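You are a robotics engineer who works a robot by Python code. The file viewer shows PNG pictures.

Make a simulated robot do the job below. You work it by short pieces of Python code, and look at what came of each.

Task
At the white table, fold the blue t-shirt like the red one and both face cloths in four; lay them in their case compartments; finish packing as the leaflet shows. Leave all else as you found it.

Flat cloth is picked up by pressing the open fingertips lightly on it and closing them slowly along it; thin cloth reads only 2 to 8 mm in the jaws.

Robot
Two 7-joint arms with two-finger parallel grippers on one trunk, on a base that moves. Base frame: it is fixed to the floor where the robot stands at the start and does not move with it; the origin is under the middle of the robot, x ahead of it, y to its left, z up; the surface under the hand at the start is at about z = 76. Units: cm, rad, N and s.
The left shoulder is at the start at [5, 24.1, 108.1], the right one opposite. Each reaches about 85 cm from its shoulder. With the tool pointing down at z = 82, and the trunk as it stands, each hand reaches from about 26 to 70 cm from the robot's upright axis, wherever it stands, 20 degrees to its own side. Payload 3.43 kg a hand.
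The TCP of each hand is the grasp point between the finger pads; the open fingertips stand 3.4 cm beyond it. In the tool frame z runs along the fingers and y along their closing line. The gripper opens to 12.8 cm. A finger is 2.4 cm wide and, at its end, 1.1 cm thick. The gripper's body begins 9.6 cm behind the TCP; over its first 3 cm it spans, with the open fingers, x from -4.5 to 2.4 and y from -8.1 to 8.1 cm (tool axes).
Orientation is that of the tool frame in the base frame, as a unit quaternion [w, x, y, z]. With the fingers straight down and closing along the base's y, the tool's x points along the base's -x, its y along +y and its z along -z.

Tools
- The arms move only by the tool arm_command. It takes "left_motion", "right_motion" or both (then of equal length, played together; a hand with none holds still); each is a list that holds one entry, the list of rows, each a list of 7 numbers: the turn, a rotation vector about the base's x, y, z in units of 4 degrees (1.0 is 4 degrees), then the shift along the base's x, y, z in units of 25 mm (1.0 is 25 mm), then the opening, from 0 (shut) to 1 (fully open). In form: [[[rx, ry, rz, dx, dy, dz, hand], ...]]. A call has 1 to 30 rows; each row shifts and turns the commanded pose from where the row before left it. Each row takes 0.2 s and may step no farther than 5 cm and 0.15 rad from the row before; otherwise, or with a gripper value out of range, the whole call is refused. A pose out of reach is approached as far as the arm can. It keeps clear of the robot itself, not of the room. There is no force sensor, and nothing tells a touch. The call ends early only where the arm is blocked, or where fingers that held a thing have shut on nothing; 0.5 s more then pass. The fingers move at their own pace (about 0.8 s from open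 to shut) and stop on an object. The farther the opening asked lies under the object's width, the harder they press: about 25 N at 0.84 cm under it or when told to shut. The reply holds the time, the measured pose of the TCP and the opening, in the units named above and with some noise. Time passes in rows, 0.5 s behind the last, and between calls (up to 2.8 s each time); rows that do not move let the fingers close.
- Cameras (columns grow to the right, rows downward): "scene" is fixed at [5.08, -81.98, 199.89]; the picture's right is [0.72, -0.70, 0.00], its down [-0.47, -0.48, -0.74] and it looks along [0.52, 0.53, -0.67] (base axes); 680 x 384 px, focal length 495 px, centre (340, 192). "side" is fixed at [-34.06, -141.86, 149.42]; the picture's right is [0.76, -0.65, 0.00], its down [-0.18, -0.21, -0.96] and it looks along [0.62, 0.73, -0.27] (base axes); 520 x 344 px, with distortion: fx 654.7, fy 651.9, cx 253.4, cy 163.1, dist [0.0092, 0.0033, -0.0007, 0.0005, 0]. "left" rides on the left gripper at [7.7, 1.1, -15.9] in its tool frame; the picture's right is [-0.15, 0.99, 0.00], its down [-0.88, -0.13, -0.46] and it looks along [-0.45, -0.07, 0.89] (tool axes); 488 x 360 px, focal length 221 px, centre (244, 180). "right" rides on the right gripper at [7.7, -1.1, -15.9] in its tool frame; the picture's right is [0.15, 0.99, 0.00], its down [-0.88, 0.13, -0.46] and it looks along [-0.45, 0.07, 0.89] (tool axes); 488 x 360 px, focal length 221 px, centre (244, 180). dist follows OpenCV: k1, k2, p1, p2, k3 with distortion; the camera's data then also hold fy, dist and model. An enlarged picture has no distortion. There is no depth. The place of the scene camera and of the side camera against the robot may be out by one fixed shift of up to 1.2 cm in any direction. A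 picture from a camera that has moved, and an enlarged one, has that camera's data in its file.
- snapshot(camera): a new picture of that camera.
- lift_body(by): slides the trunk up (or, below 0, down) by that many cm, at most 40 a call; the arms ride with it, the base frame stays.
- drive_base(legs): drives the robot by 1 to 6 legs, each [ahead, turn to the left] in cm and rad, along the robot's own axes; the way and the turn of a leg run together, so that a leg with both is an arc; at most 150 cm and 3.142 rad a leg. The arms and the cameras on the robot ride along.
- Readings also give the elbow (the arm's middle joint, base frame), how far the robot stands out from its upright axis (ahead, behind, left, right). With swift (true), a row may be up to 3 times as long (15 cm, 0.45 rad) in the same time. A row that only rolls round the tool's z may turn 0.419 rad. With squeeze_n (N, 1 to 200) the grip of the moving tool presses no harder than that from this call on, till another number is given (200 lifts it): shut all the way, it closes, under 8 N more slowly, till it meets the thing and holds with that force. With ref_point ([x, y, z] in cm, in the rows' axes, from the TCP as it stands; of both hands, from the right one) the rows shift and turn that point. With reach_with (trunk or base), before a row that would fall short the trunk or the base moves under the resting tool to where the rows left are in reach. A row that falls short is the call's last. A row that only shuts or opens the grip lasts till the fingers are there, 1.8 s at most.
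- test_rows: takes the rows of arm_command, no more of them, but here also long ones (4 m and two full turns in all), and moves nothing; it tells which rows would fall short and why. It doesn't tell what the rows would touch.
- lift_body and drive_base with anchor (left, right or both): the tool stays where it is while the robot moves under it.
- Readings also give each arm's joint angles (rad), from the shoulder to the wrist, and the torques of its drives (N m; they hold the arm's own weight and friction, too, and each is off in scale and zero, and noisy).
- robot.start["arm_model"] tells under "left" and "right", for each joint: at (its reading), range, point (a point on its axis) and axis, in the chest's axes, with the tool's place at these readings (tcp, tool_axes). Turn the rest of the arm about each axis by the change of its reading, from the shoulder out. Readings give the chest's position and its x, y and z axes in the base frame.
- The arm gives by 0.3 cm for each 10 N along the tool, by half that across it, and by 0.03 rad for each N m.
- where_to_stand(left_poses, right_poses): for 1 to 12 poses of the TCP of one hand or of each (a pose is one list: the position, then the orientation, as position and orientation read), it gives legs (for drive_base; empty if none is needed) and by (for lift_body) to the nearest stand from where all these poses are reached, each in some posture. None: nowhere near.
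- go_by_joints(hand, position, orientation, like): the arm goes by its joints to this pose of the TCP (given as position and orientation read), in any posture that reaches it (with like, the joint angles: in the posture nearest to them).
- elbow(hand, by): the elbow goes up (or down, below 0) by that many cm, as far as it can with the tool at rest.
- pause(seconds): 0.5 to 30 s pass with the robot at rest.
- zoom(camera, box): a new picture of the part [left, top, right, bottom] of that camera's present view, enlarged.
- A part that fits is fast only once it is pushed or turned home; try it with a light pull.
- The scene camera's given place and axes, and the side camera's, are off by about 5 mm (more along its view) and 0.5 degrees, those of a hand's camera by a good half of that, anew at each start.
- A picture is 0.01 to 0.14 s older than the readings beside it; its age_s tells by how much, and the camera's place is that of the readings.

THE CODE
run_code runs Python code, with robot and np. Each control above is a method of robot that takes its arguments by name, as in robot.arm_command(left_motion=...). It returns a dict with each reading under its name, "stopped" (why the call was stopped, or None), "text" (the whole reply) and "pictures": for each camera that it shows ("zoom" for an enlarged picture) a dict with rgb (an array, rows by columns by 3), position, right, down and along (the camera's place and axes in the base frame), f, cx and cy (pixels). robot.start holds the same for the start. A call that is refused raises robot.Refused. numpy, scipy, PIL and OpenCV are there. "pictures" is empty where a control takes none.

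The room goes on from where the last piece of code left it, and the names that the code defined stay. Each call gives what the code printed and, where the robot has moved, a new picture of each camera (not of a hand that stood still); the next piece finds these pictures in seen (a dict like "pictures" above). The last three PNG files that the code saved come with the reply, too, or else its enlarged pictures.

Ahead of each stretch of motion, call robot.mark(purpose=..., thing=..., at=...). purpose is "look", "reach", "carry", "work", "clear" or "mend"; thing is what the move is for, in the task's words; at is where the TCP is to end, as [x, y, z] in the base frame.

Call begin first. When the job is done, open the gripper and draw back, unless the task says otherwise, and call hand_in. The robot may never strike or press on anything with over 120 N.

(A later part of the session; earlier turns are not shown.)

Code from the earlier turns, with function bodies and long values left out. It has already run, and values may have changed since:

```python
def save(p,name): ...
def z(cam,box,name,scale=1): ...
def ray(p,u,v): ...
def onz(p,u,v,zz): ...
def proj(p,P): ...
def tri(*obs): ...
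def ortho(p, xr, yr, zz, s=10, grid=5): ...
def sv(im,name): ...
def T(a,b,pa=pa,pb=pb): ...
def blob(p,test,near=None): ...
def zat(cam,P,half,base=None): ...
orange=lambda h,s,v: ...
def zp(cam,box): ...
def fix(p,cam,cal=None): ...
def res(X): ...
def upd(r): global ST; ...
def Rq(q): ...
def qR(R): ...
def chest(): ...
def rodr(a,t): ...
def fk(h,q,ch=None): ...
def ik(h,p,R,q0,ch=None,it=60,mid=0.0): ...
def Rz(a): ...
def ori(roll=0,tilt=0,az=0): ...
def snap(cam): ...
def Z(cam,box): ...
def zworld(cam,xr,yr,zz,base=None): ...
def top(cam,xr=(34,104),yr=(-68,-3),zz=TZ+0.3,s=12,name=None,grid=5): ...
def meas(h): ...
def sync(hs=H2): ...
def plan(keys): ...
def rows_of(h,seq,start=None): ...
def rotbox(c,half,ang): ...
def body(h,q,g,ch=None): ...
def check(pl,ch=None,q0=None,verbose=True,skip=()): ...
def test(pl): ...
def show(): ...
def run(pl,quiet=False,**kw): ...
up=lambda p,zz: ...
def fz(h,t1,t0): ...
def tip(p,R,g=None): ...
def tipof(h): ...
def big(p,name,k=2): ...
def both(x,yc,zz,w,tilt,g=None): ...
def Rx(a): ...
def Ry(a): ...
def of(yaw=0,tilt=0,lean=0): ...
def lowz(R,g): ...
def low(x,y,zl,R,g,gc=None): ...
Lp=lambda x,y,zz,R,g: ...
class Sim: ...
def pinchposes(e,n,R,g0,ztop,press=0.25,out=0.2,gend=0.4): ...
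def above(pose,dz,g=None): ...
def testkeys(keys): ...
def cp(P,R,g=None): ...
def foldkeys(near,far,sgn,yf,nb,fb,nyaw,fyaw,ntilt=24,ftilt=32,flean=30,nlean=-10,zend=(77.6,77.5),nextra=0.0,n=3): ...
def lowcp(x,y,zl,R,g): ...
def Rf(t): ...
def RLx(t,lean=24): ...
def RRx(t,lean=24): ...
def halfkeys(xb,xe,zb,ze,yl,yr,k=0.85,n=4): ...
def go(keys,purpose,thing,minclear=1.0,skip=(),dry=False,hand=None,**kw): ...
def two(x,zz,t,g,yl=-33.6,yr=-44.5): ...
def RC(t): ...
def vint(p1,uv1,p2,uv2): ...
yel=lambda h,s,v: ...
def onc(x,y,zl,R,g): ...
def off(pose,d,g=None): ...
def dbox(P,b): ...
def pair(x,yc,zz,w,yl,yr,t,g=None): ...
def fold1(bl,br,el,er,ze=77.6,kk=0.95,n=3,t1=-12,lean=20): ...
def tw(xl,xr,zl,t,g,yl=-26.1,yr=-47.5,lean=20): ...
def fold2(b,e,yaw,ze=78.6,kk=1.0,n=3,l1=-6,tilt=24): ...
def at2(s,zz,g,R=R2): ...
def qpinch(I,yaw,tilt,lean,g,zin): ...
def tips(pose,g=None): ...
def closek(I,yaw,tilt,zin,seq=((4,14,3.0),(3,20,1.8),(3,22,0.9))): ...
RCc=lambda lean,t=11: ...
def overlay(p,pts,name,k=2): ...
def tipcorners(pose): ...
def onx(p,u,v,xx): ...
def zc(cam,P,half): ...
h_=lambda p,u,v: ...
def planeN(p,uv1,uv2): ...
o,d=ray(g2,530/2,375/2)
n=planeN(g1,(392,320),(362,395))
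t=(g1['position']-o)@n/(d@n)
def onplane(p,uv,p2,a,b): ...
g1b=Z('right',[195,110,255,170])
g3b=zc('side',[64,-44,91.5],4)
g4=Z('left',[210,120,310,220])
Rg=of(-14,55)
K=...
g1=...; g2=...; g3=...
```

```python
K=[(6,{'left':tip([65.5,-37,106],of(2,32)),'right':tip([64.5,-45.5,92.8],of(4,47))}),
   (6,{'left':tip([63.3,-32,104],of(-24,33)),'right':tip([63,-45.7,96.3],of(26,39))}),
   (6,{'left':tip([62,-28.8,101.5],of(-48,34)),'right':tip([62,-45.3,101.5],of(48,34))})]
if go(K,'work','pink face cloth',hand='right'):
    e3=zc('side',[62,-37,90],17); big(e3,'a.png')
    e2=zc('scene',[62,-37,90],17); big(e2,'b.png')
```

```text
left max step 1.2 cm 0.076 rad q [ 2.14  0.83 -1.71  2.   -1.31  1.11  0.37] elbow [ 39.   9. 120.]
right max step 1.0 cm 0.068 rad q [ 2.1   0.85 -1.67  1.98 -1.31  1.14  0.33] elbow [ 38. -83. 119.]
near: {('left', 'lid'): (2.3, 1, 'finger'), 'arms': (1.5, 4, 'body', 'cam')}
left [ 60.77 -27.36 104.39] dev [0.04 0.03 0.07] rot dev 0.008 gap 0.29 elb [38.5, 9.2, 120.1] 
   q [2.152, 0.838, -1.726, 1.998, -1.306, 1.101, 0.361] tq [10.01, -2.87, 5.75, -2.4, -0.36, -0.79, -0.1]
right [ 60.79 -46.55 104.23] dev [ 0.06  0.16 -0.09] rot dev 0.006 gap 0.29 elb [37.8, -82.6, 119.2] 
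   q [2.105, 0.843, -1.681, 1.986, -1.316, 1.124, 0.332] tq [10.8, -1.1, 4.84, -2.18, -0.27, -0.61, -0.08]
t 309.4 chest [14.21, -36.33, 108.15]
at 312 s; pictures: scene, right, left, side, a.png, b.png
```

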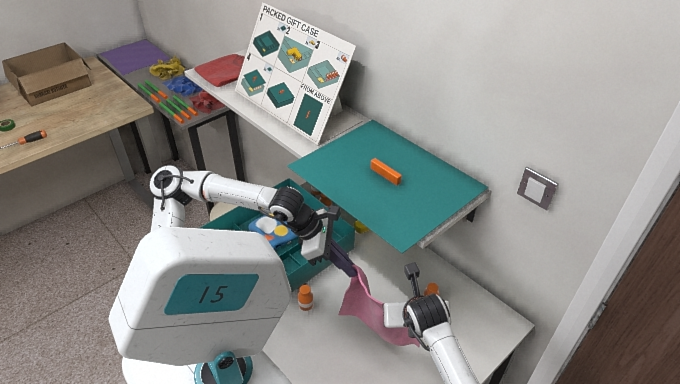

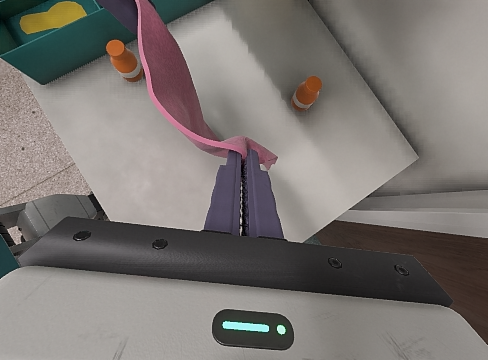

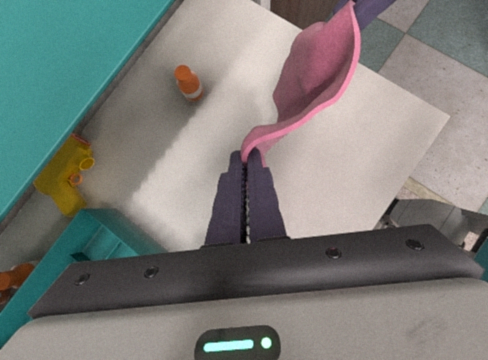

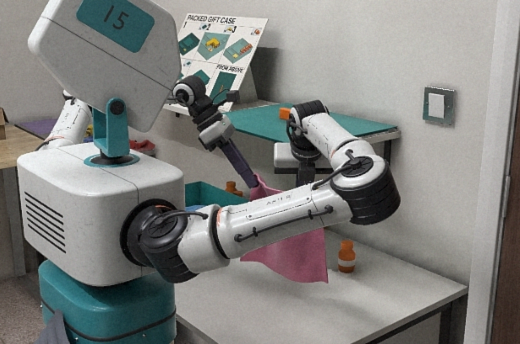

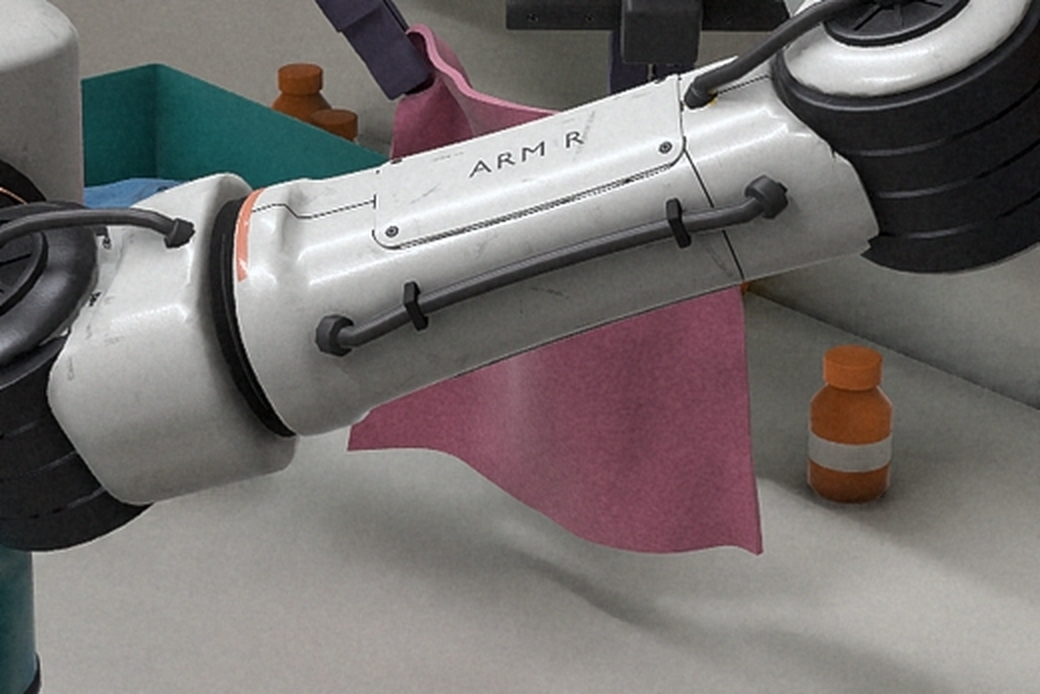

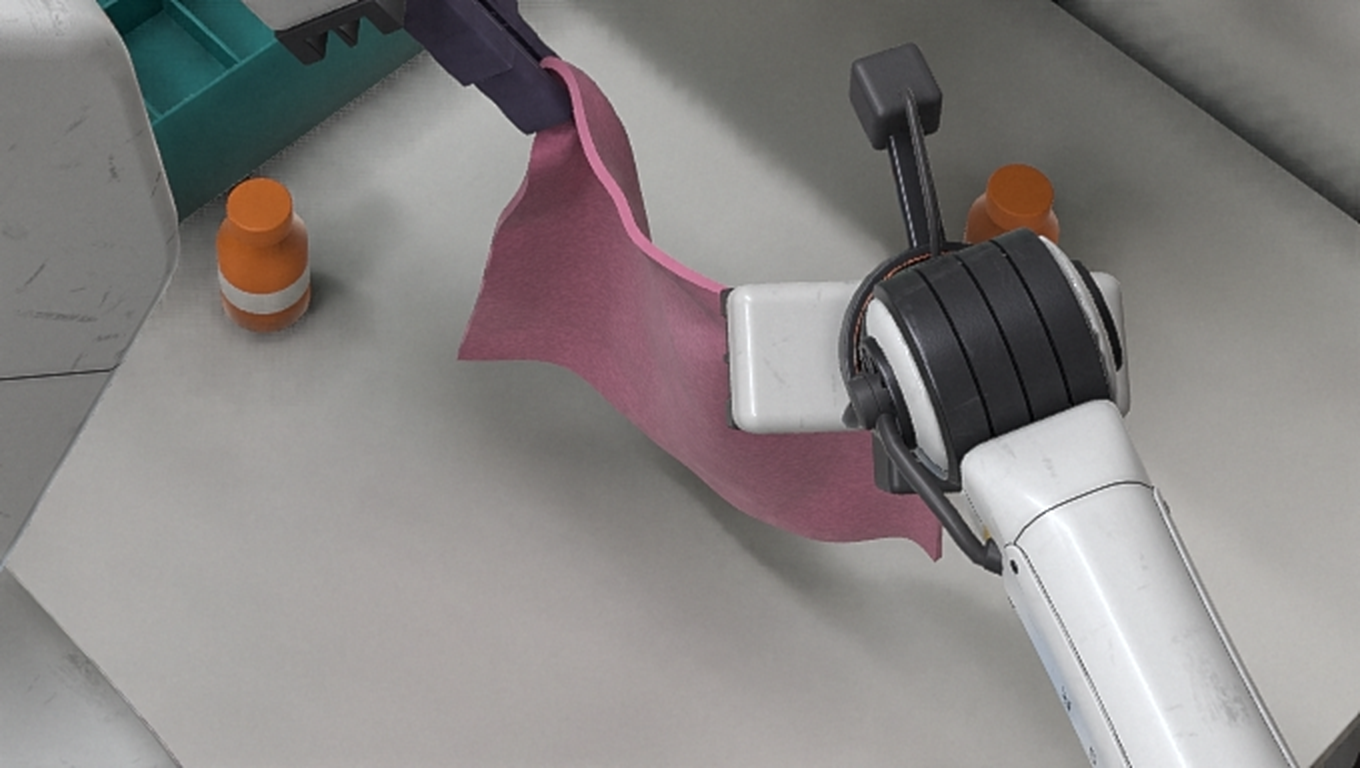

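```python
print('P4',tri(h_(e2,458,359),h_(e3,347,450)),'P1',tri(h_(e2,937,560),h_(e3,760,553)),'mid',tri(h_(e2,790,533),h_(e3,620,548)))
def pair2(x,yc,zz,w,yaw,t,g=None): return {'left':tip([x,yc+w/2,zz],of(-yaw,t),g),'right':tip([x,yc-w/2,zz],of(yaw,t),g)}
K=[(5,pair2(65.3,-37,100.2,18.8,52,30)),(3,pair2(64.5,-37,98,19,54,28)),(4,pair2(59.5,-37,94.2,19,55,25)),(6,pair2(52.5,-37,87,19.2,56,21)),(7,pair2(46,-37,78.2,19.3,58,17))]
go(K,'work','pink face cloth',hand='right',dry=True)
```

```text
P4 (array([ 60.44, -25.18,  80.81]), [0.15, 0.15]) P1 (array([ 68.53, -47.21,  80.64]), [0.09, 0.09]) mid (array([ 65.01, -41.42,  79.89]), [0.16, 0.16])
left max step 1.8 cm 0.020 rad q [ 1.86  0.77 -2.05  2.46 -1.86  1.01  0.75] elbow [ 43.   8. 114.]
right max step 1.8 cm 0.020 rad q [ 1.81  0.82 -2.    2.45 -1.85  1.04  0.67] elbow [ 41. -82. 113.]
near: {('left', 'lid'): (2.7, 6, 'body')}
NOT RUN []
at 312 s; pictures: scene, side
```

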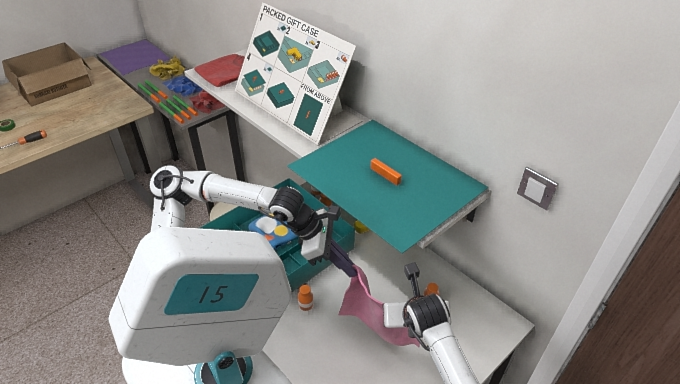

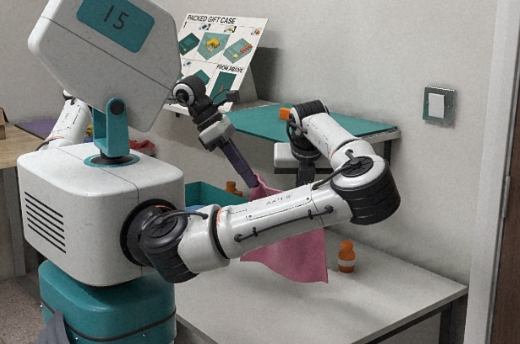

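```python
if go([(6,pair2(65.5,-37,99.2,19.3,56,28))],'work','pink face cloth',hand='right'):
    e3=zc('side',[65,-37,88],17); big(e3,'a.png')
    e2=zc('scene',[65,-37,88],17); big(e2,'b.png')
```

```text
left max step 0.8 cm 0.029 rad q [ 2.06  0.76 -1.73  1.76 -1.21  1.19  0.03] elbow [ 41.   7. 119.]
right max step 0.8 cm 0.029 rad q [ 2.02  0.76 -1.69  1.74 -1.22  1.22 -0.  ] elbow [ 40. -81. 118.]
near: {('left', 'lid'): (1.7, 5, 'body')}
left [ 64.59 -26.05 102.25] dev [-0.02 -0.02  0.05] rot dev 0.010 gap 0.29 elb [41.0, 7.5, 118.9] 
   q [2.051, 0.764, -1.721, 1.768, -1.215, 1.189, 0.033] tq [11.89, -1.58, 6.28, -2.29, -0.14, -0.69, -0.16]
right [ 64.75 -47.87 102.16] dev [ 0.14  0.1  -0.04] rot dev 0.007 gap 0.29 elb [40.4, -80.7, 118.1] 
   q [2.009, 0.759, -1.677, 1.74, -1.222, 1.216, -0.002] tq [12.91, -1.08, 5.18, -1.61, -0.09, -0.43, -0.08]
t 314.7 chest [14.22, -36.33, 108.14]
at 315 s; pictures: scene, right, left, side, a.png, b.png
```

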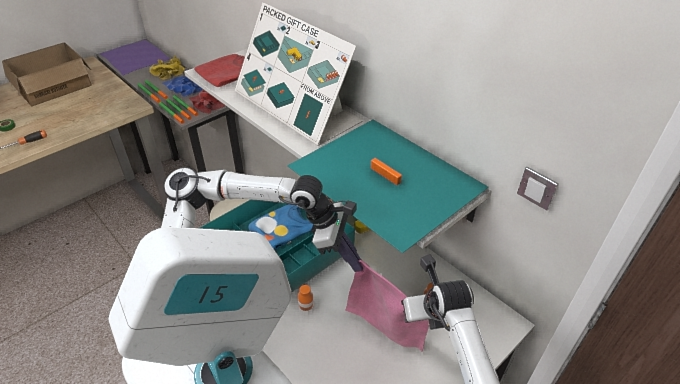

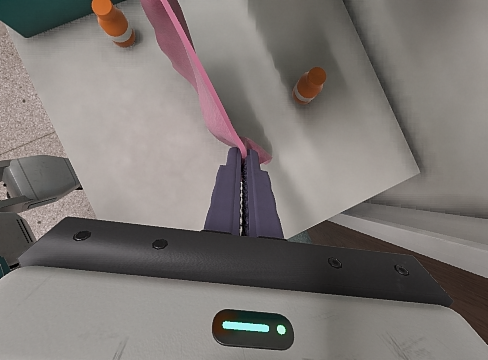

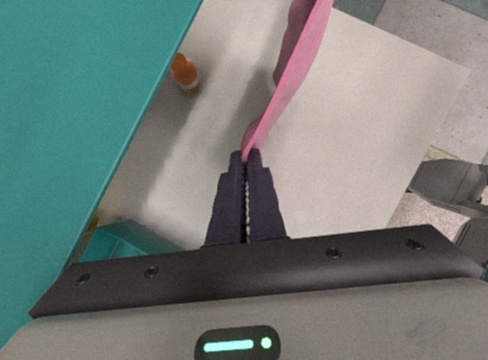

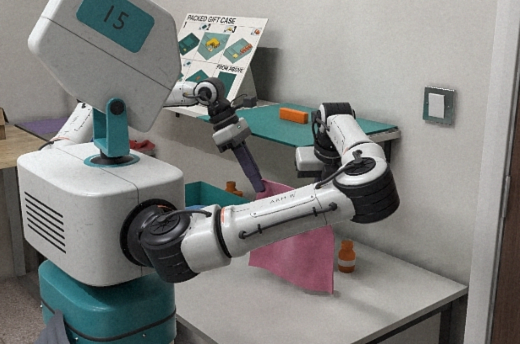

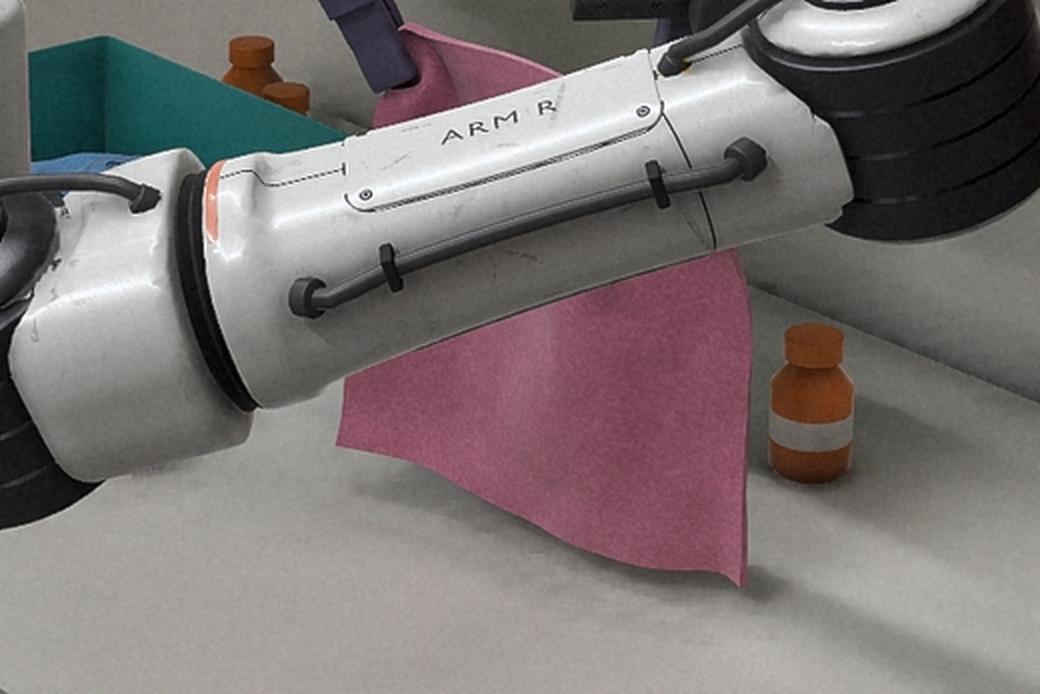

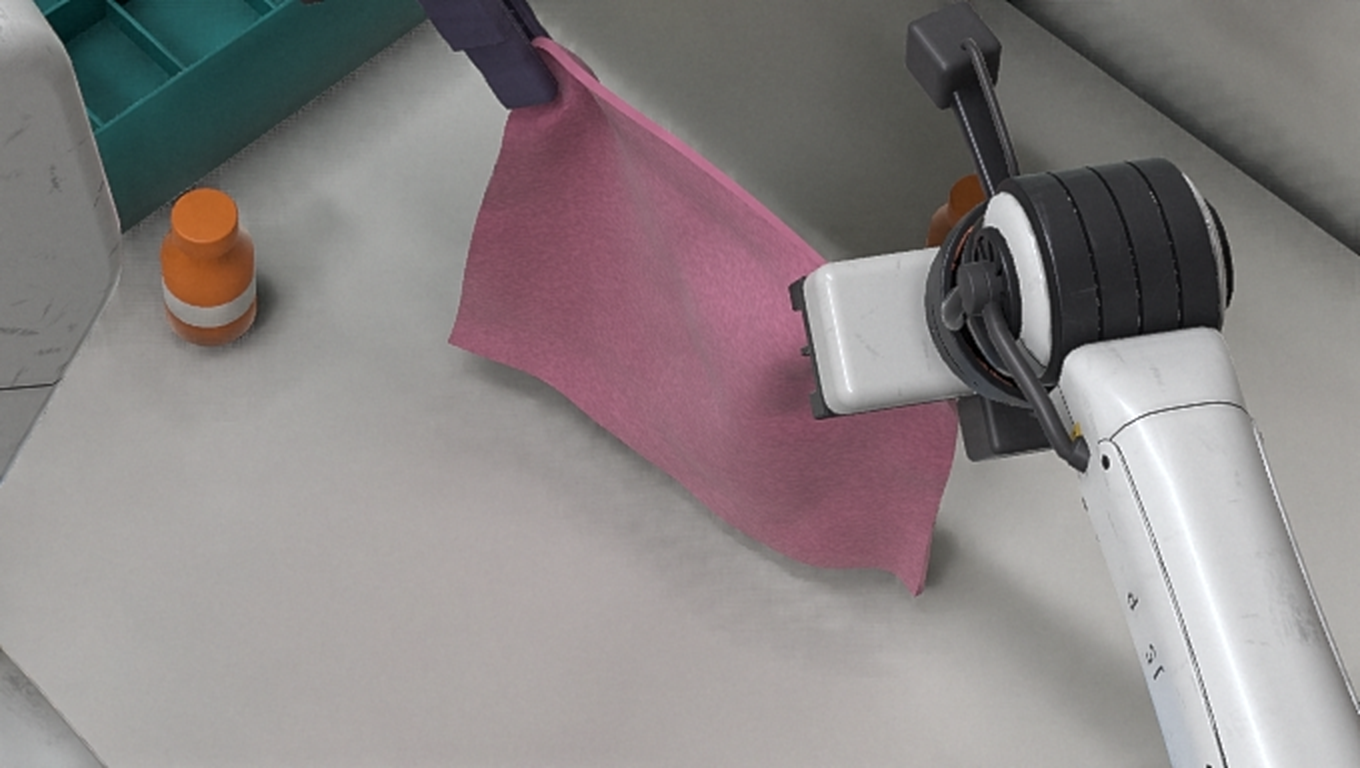

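```python
print('P4',tri(h_(e2,448,342),h_(e3,336,445)),'P1',tri(h_(e2,918,597),h_(e3,740,586)))
K=[(3,pair2(64.6,-37,97.4,19.3,58,26)),(4,pair2(60,-37,94.7,19.5,64,22)),(5,pair2(54,-37,89,19.9,72,17)),(5,pair2(49,-37,82.5,20.2,78,13))]
if go(K,'work','pink face cloth',hand='right'):
    top('scene',xr=(40,80),yr=(-57,-17),zz=76.2,s=18,name='a.png')
    top('left',xr=(40,80),yr=(-57,-17),zz=76.2,s=18,name='b.png')
    top('right',xr=(40,80),yr=(-57,-17),zz=76.2,s=18,name='c.png')
```

```text
P4 (array([ 63.97, -24.09,  78.51]), [0.03, 0.03]) P1 (array([ 70.08, -47.4 ,  77.49]), [0.03, 0.03])
left max step 1.7 cm 0.033 rad q [ 1.91  0.78 -1.91  2.26 -1.47  1.12  0.09] elbow [ 42.   8. 115.]
right max step 1.7 cm 0.033 rad q [ 1.86  0.8  -1.86  2.26 -1.47  1.16  0.04] elbow [ 41. -82. 114.]
near: {('left', 'lid'): (1.6, 0, 'body')}
left [ 48.82 -26.16  85.93] dev [-0.02 -0.01  0.12] rot dev 0.009 gap 0.29 elb [42.0, 8.0, 115.2] 
   q [1.909, 0.782, -1.906, 2.262, -1.456, 1.119, 0.075] tq [9.73, -0.86, 5.32, -0.94, -0.05, -0.34, -0.2]
right [ 48.93 -47.71  85.72] dev [ 0.09  0.14 -0.09] rot dev 0.009 gap 0.29 elb [40.8, -81.7, 114.3] 
   q [1.869, 0.801, -1.874, 2.25, -1.464, 1.143, 0.028] tq [10.3, 0.08, 3.96, -0.19, -0.05, -0.28, -0.21]
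t 319.3 chest [14.21, -36.34, 108.12]
at 320 s; pictures: scene, right, left, side, a.png, b.png, c.png
```

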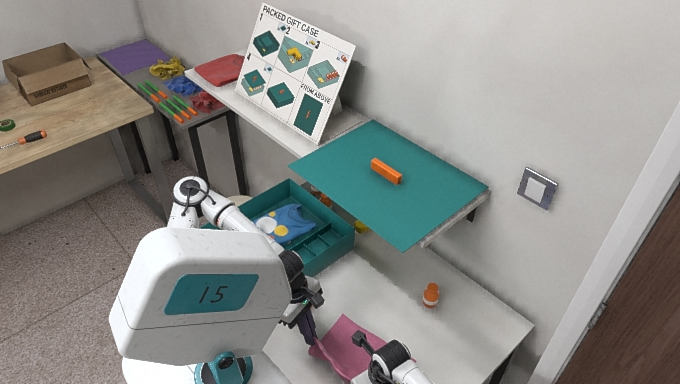

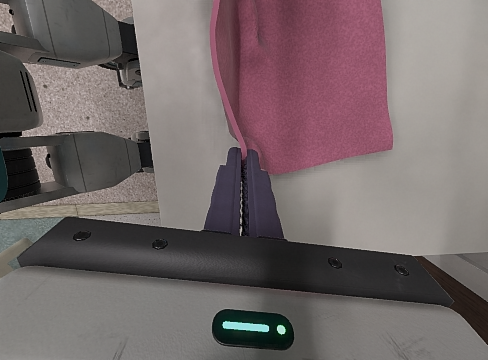

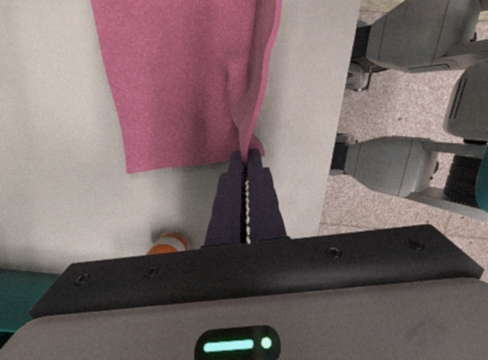

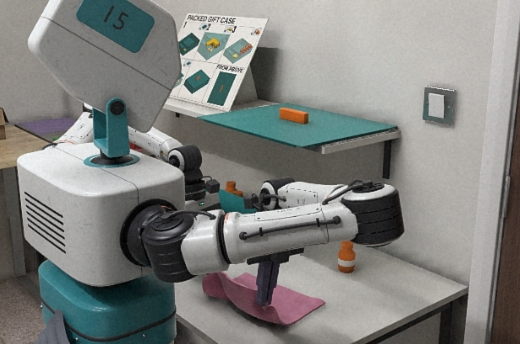

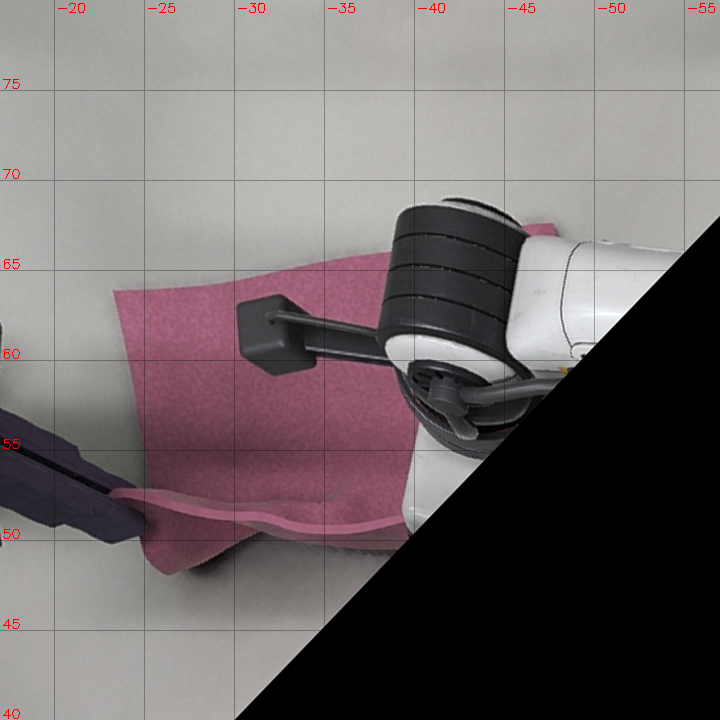

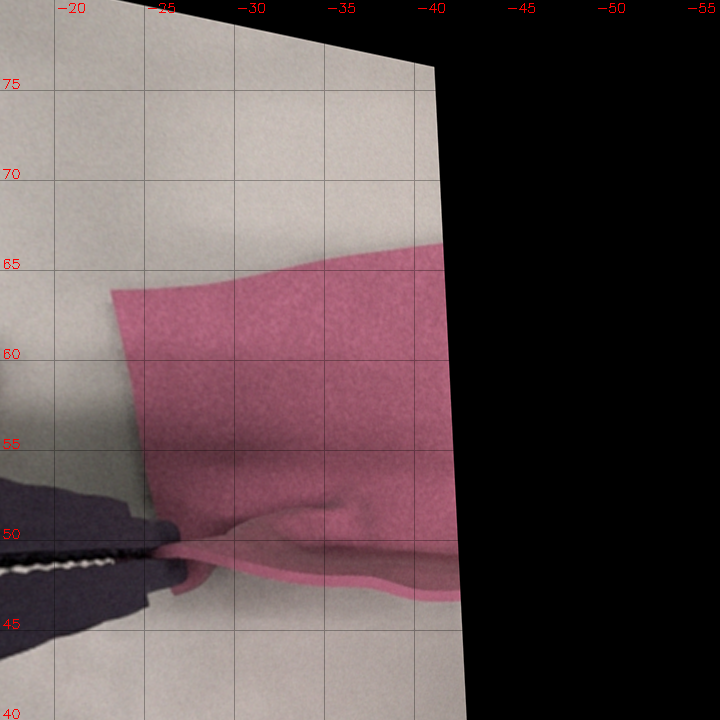

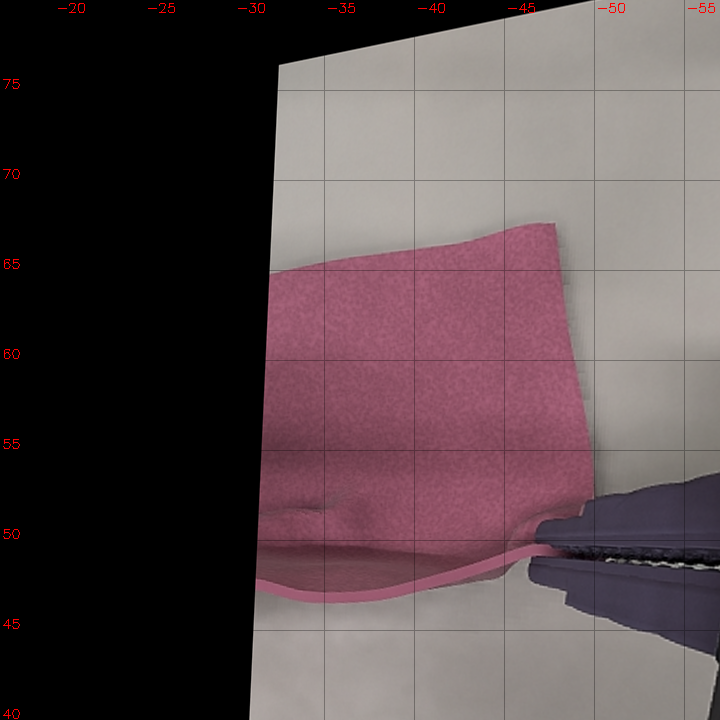

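```python
FL=np.array([63.9,-23.2]); FR=np.array([67.6,-47.8]); ev=(FL-FR)/np.linalg.norm(FL-FR); fv=np.array([ev[1],-ev[0]]); ang=np.degrees(np.arctan2(fv[1],fv[0])); print(ang)
Mf=(FL+FR)/2
def pair3(s,zz,w,a,yaw,t,ft=0,g=None):
    "s: distance short of the far edge; a: turn of the pair"
    c=Mf-fv*s; e=(Rz(a)@[0,1,0])[:2]
    return {'left':tip([*(c+e*w/2),zz],Rz(a)@Rf(ft)@of(-yaw,t),g),'right':tip([*(c-e*w/2),zz],Rz(a)@Rf(ft)@of(yaw,t),g)}
K=[(5,pair3(12.8,85.2,20.3,ang*0.6,82,12,3)),(4,pair3(8.3,84.3,20.4,ang,86,11,4)),(4,pair3(4.6,81,20.5,ang,88,10,4)),(4,pair3(2.6,77.5,20.6,ang,90,10,3))]
if go(K,'work','pink face cloth',hand='right'):
    top('scene',xr=(40,80),yr=(-57,-17),zz=76.5,s=18,name='a.png')
    top('left',xr=(45,75),yr=(-47,-17),zz=76.5,s=24,name='b.png')
    top('right',xr=(45,75),yr=(-57,-27),zz=76.5,s=24,name='c.png')
```

```text
8.553542702571798
left max step 1.4 cm 0.011 rad q [ 1.76  0.62 -1.95  1.79 -1.47  1.1  -0.29] elbow [ 46.   4. 112.]
right max step 1.4 cm 0.033 rad q [ 1.68  0.52 -1.86  1.56 -1.38  1.17 -0.75] elbow [ 47. -74. 111.]
near: {}
left [ 61.38 -25.14  81.01] dev [-0.01  0.    0.17] rot dev 0.006 gap 0.29 elb [45.5, 4.2, 112.3] 
   q [1.759, 0.63, -1.936, 1.791, -1.47, 1.107, -0.297] tq [12.74, -0.46, 5.82, -0.3, -0.2, -0.47, -0.12]
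right [ 64.7  -46.52  80.96] dev [0.07 0.16 0.12] rot dev 0.005 gap 0.29 elb [46.6, -74.4, 110.5] 
   q [1.676, 0.515, -1.845, 1.552, -1.389, 1.183, -0.75] tq [14.12, 0.7, 4.44, 0.11, -0.05, -0.28, -0.12]
t 323.4 chest [14.18, -36.34, 108.07]
at 323 s; pictures: scene, right, left, side, a.png, b.png, c.png
```

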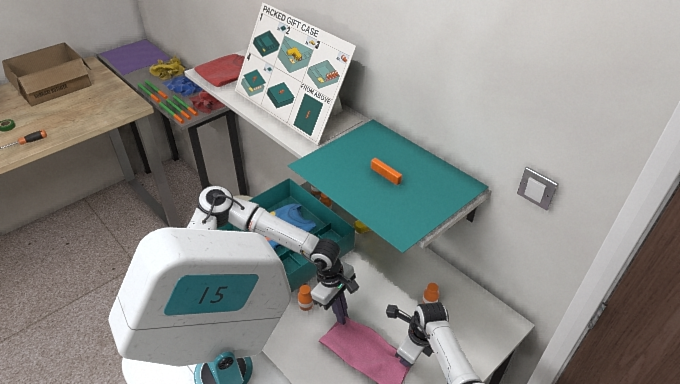

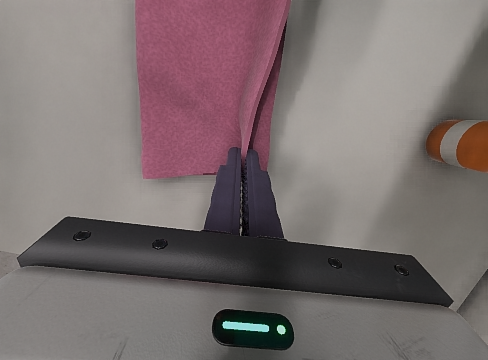

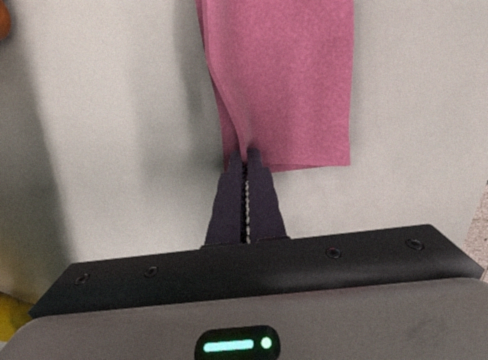

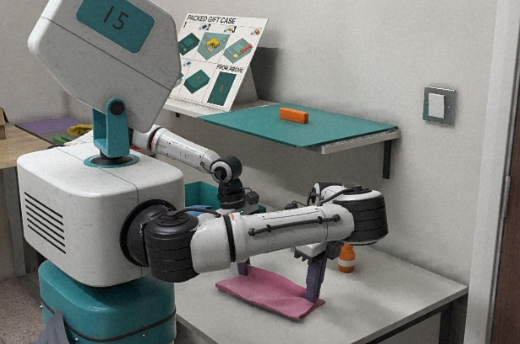

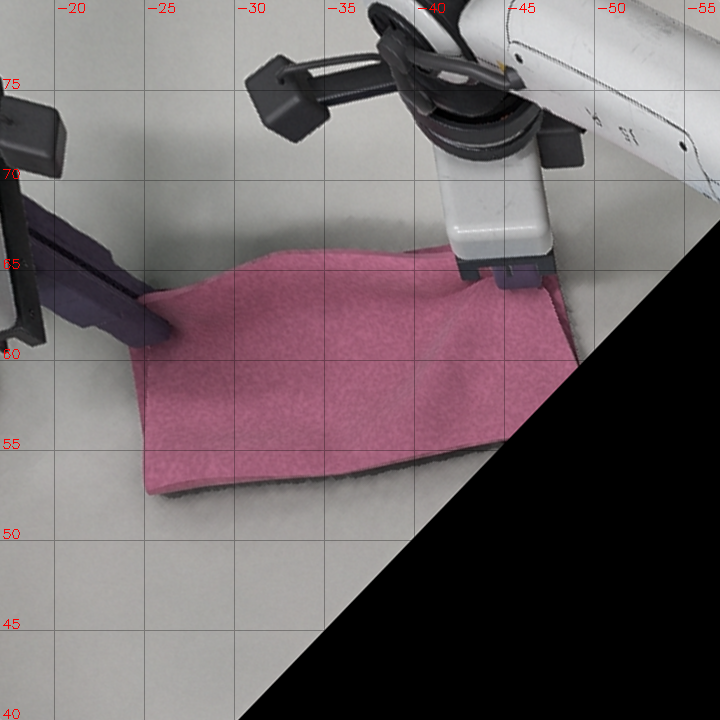

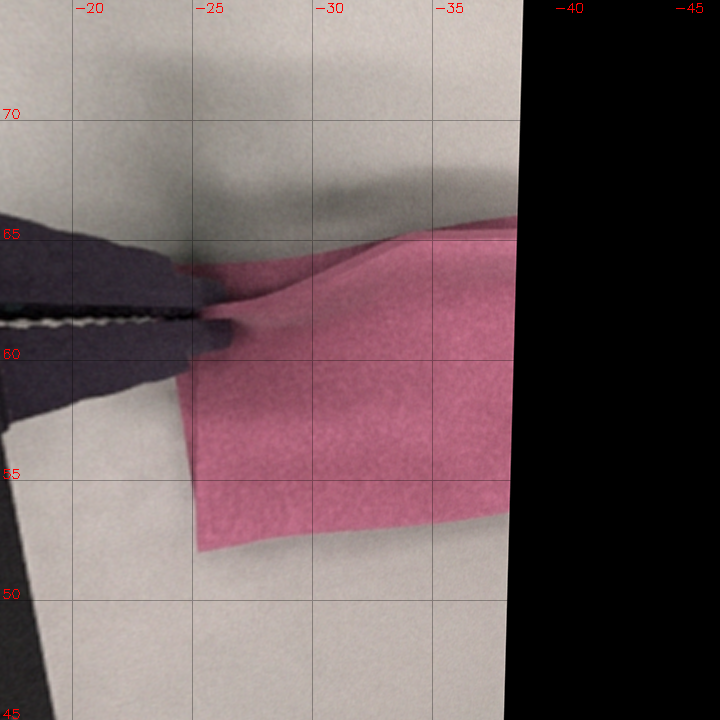

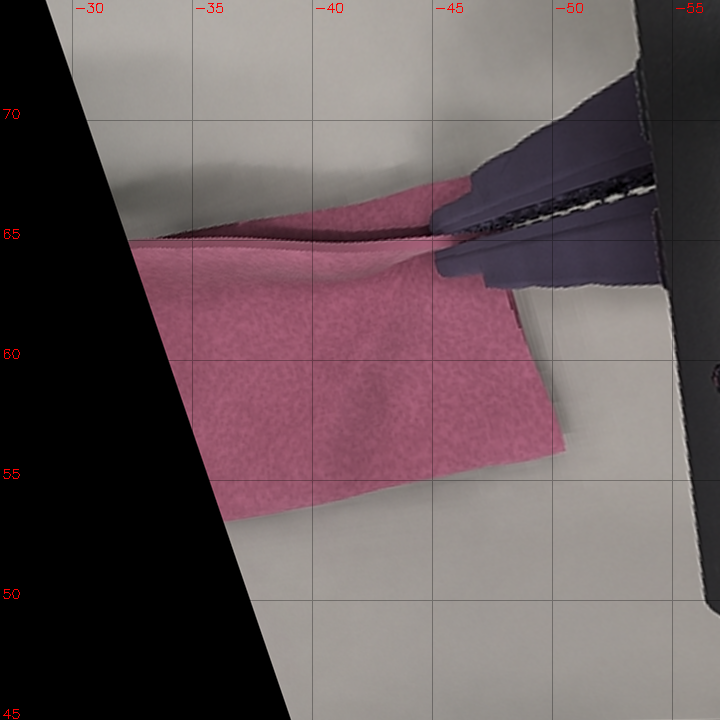

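```python
K=[(4,pair3(1.6,77.7,20.8,ang,90,10,3,3.2)),(3,pair3(0.2,77.8,21.0,ang,90,10,3,3.2)),(4,pair3(0.6,82,22,ang,88,13,8,3.4))]
Kend=[(8,{'left':((60,-15,92),Rz(-8)@of(-38,25,-18),4.5),'right':((60.5,-50,87),Rz(ang)@of(40,22,4),4.2)})]
if go(K+Kend,'clear','pink face cloth',hand='right'):
    top('scene',xr=(45,75),yr=(-55,-19),zz=76.5,s=22,name='a.png')
    top('left',xr=(45,75),yr=(-55,-19),zz=76.5,s=22,name='b.png')
    top('right',xr=(45,75),yr=(-55,-19),zz=76.5,s=22,name='c.png')
```

```text
left max step 1.9 cm 0.100 rad q [ 1.84  1.29 -1.8   2.01 -1.17  0.96 -0.12] elbow [ 30.  17. 110.]
right max step 1.4 cm 0.109 rad q [ 1.82  0.88 -1.85  2.01 -1.53  0.99  0.27] elbow [ 39. -83. 113.]
near: {}
left [ 59.99 -14.96  92.13] dev [-0.01  0.04  0.13] rot dev 0.011 gap 4.38 elb [30.0, 16.9, 110.3] 
   q [1.826, 1.293, -1.787, 2.005, -1.166, 0.958, -0.141] tq [9.21, -3.13, 6.25, -0.54, 0.13, -0.65, -0.09]
right [ 60.57 -49.85  87.04] dev [0.07 0.15 0.04] rot dev 0.010 gap 4.3 elb [39.3, -83.5, 112.9] 
   q [1.826, 0.881, -1.869, 2.011, -1.524, 0.976, 0.267] tq [11.48, -0.03, 5.24, -0.73, -0.02, -0.36, -0.14]
t 327.9 chest [14.21, -36.34, 108.14]
at 328 s; pictures: scene, right, left, side, a.png, b.png, c.png
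```

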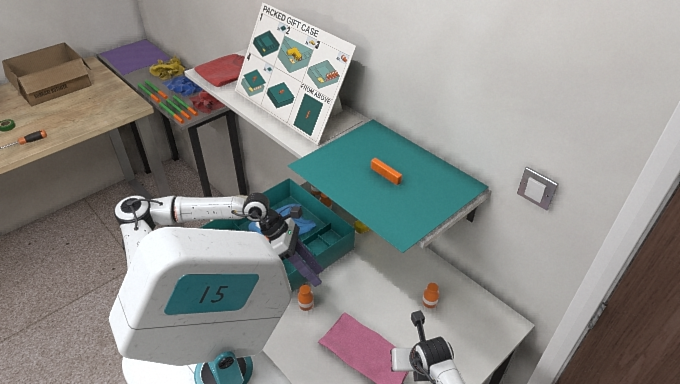

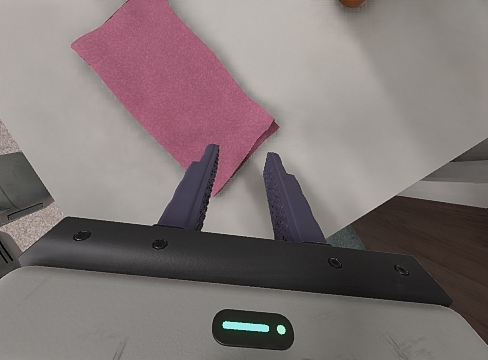

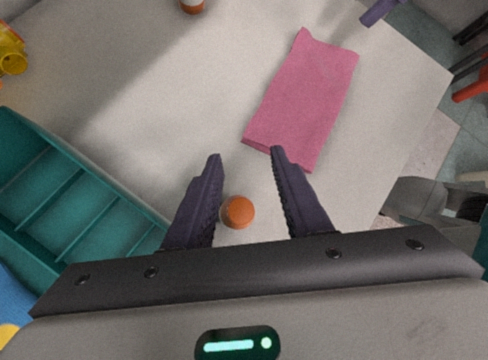

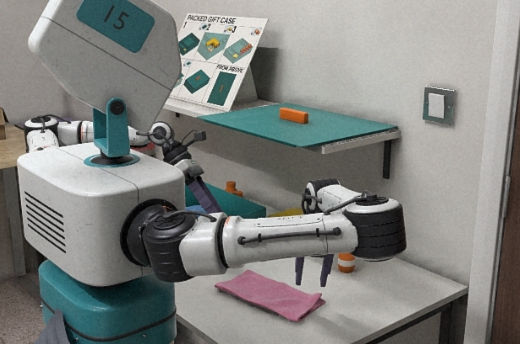

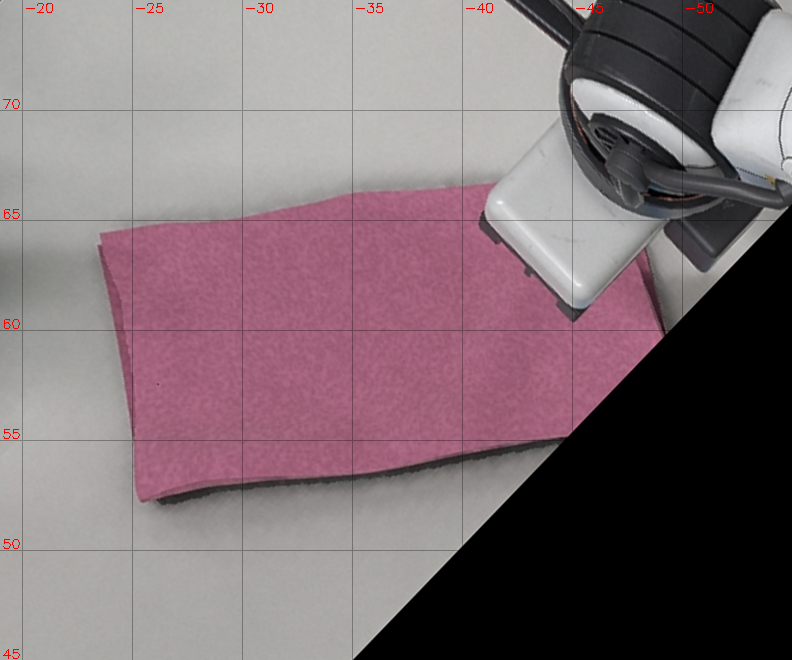

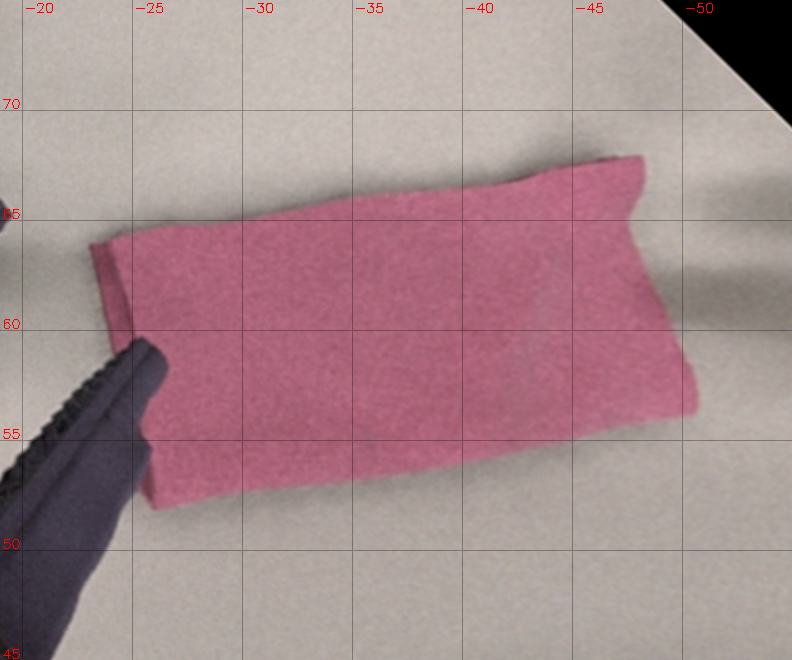

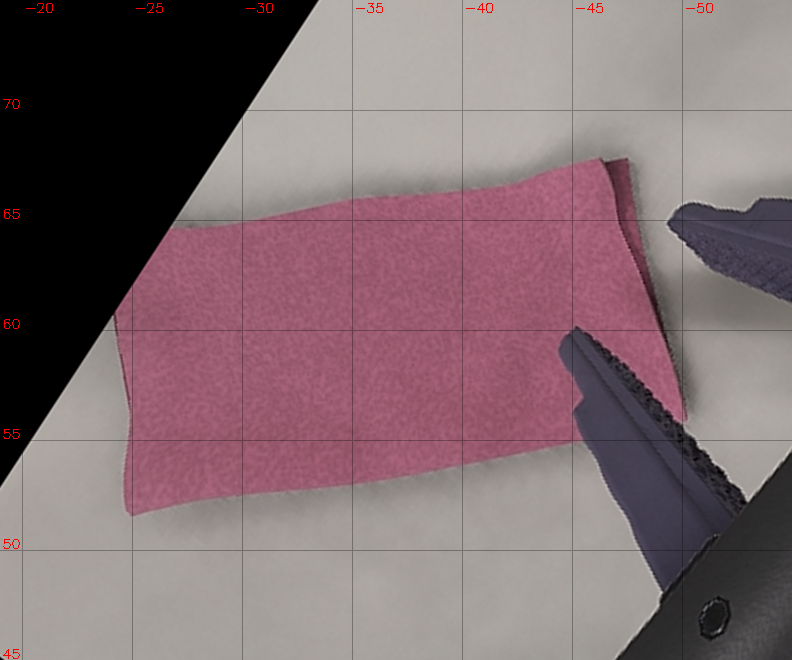

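```python
yw=9.3; n2=np.array([-np.sin(np.radians(yw)),np.cos(np.radians(yw))])
R2=Rz(yw)@of(0,22,7)
D,C,B=pinchposes((61.6,-48.65),n2,R2,4.2,76.55,press=0.2,out=0.35)
print(tips(D),tips(C,0.4),B)
K=[(6,{'right':above(D,2.5)}),(4,{'right':D}),(1,{'right':D}),(9,{'right':(C[0],C[1],0.4)}),(1,{'right':C})]
if go(K,'reach','pink face cloth',hand='right'):
    p=Z('right',[110,70,330,250]); big(p,'a.png')
    p=zc('side',[61,-46,78],9); big(p,'b.png')
```

```text
[array([ 60.79, -44.84,  76.36]), array([ 61.65, -50.13,  75.7 ])] [array([ 60.8 , -44.89,  76.35]), array([ 61.04, -46.36,  76.17])] [ 61.01243474 -45.06195279  76.399989  ]
right max step 1.1 cm 0.115 rad q [ 1.71  0.61 -1.95  2.02 -1.97  1.03  1.4 ] elbow [ 45. -77. 111.]
near: {}
left [ 60.   -14.97  92.13] dev [0.   0.03 0.13] rot dev 0.013 gap 4.38 elb [30.0, 16.9, 110.3] 
   q [1.827, 1.292, -1.785, 2.005, -1.166, 0.962, -0.141] tq [8.72, -2.45, 6.33, -0.35, 0.22, -0.74, -0.12]
right [ 60.94 -45.45  80.04] dev [0.2  0.09 0.14] rot dev 0.010 gap 0.82 elb [44.9, -77.3, 110.7] 
   q [1.696, 0.62, -1.932, 2.019, -1.979, 1.04, 1.393] tq [11.17, -0.31, 3.78, 0.69, -0.02, -0.19, -0.14]
t 333.2 chest [14.2, -36.33, 108.05]
at 333 s; pictures: scene, right, side, a.png, b.png
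```

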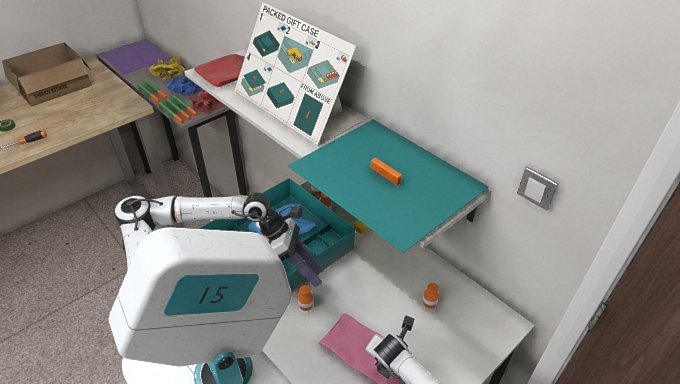

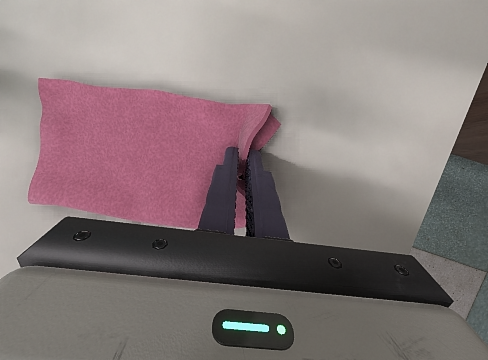

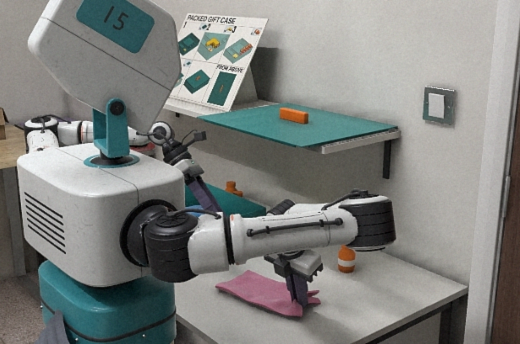

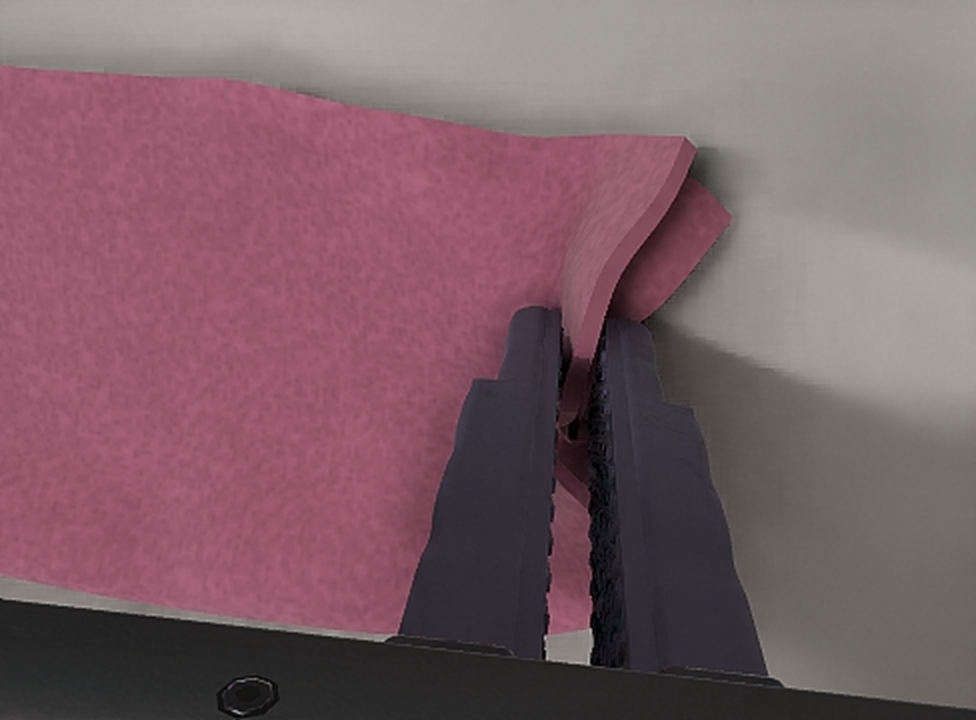

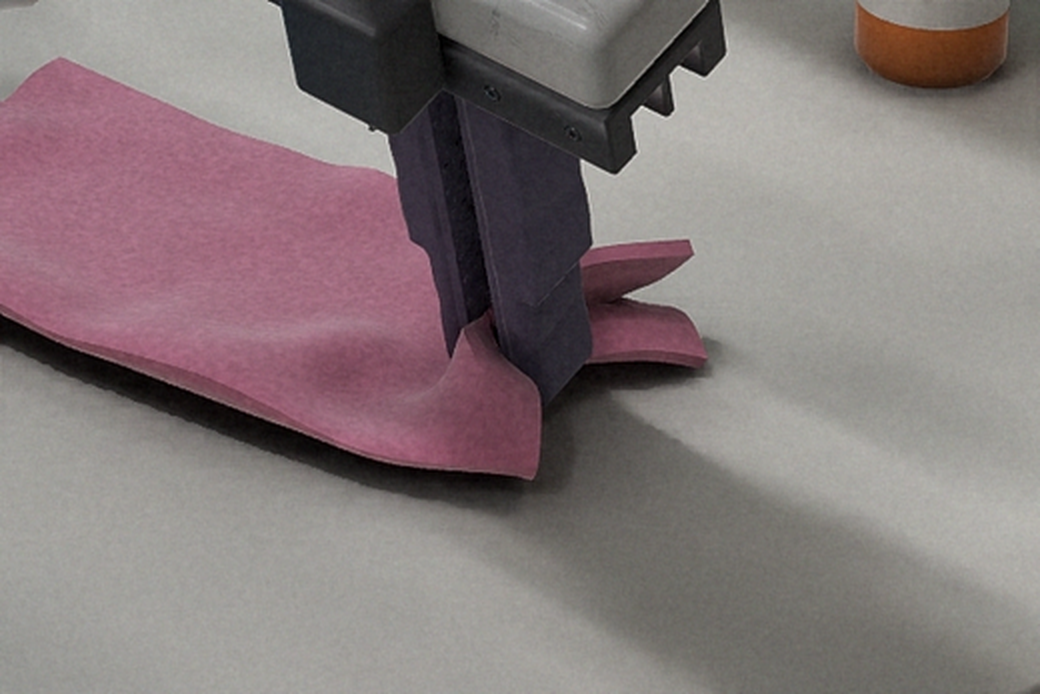

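```python
E2=np.array([58.0,-24.4])-4.4*n2
KF=fold2(B,E2,yw,ze=78.5)
if go(KF[:3],'work','pink face cloth',hand='right'):
    p=Z('right',[110,70,330,250]); big(p,'a.png')
    p=zc('side',[60,-38,80],12); big(p,'b.png')
    p=zc('scene',[60,-38,80],12); big(p,'c.png')
```

```text
right max step 1.7 cm 0.024 rad q [ 1.87  0.31 -1.79  1.98 -1.84  1.3   1.57] elbow [ 48. -68. 117.]
near: {}
left [ 60.01 -14.99  92.12] dev [0.01 0.01 0.12] rot dev 0.013 gap 4.38 elb [30.1, 16.9, 110.3] 
   q [1.827, 1.292, -1.787, 2.005, -1.166, 0.96, -0.141] tq [8.71, -2.11, 6.35, -0.48, 0.26, -0.76, -0.13]
right [ 59.31 -36.91  89.23] dev [0.09 0.13 0.01] rot dev 0.007 gap 0.74 elb [47.7, -68.3, 116.8] 
   q [1.88, 0.304, -1.803, 1.981, -1.84, 1.288, 1.571] tq [12.98, 1.29, 4.89, -1.28, -0.56, 0.08, -0.12]
t 335.5 chest [14.22, -36.35, 108.11]
at 336 s; pictures: scene, right, side, a.png, b.png, c.png
```

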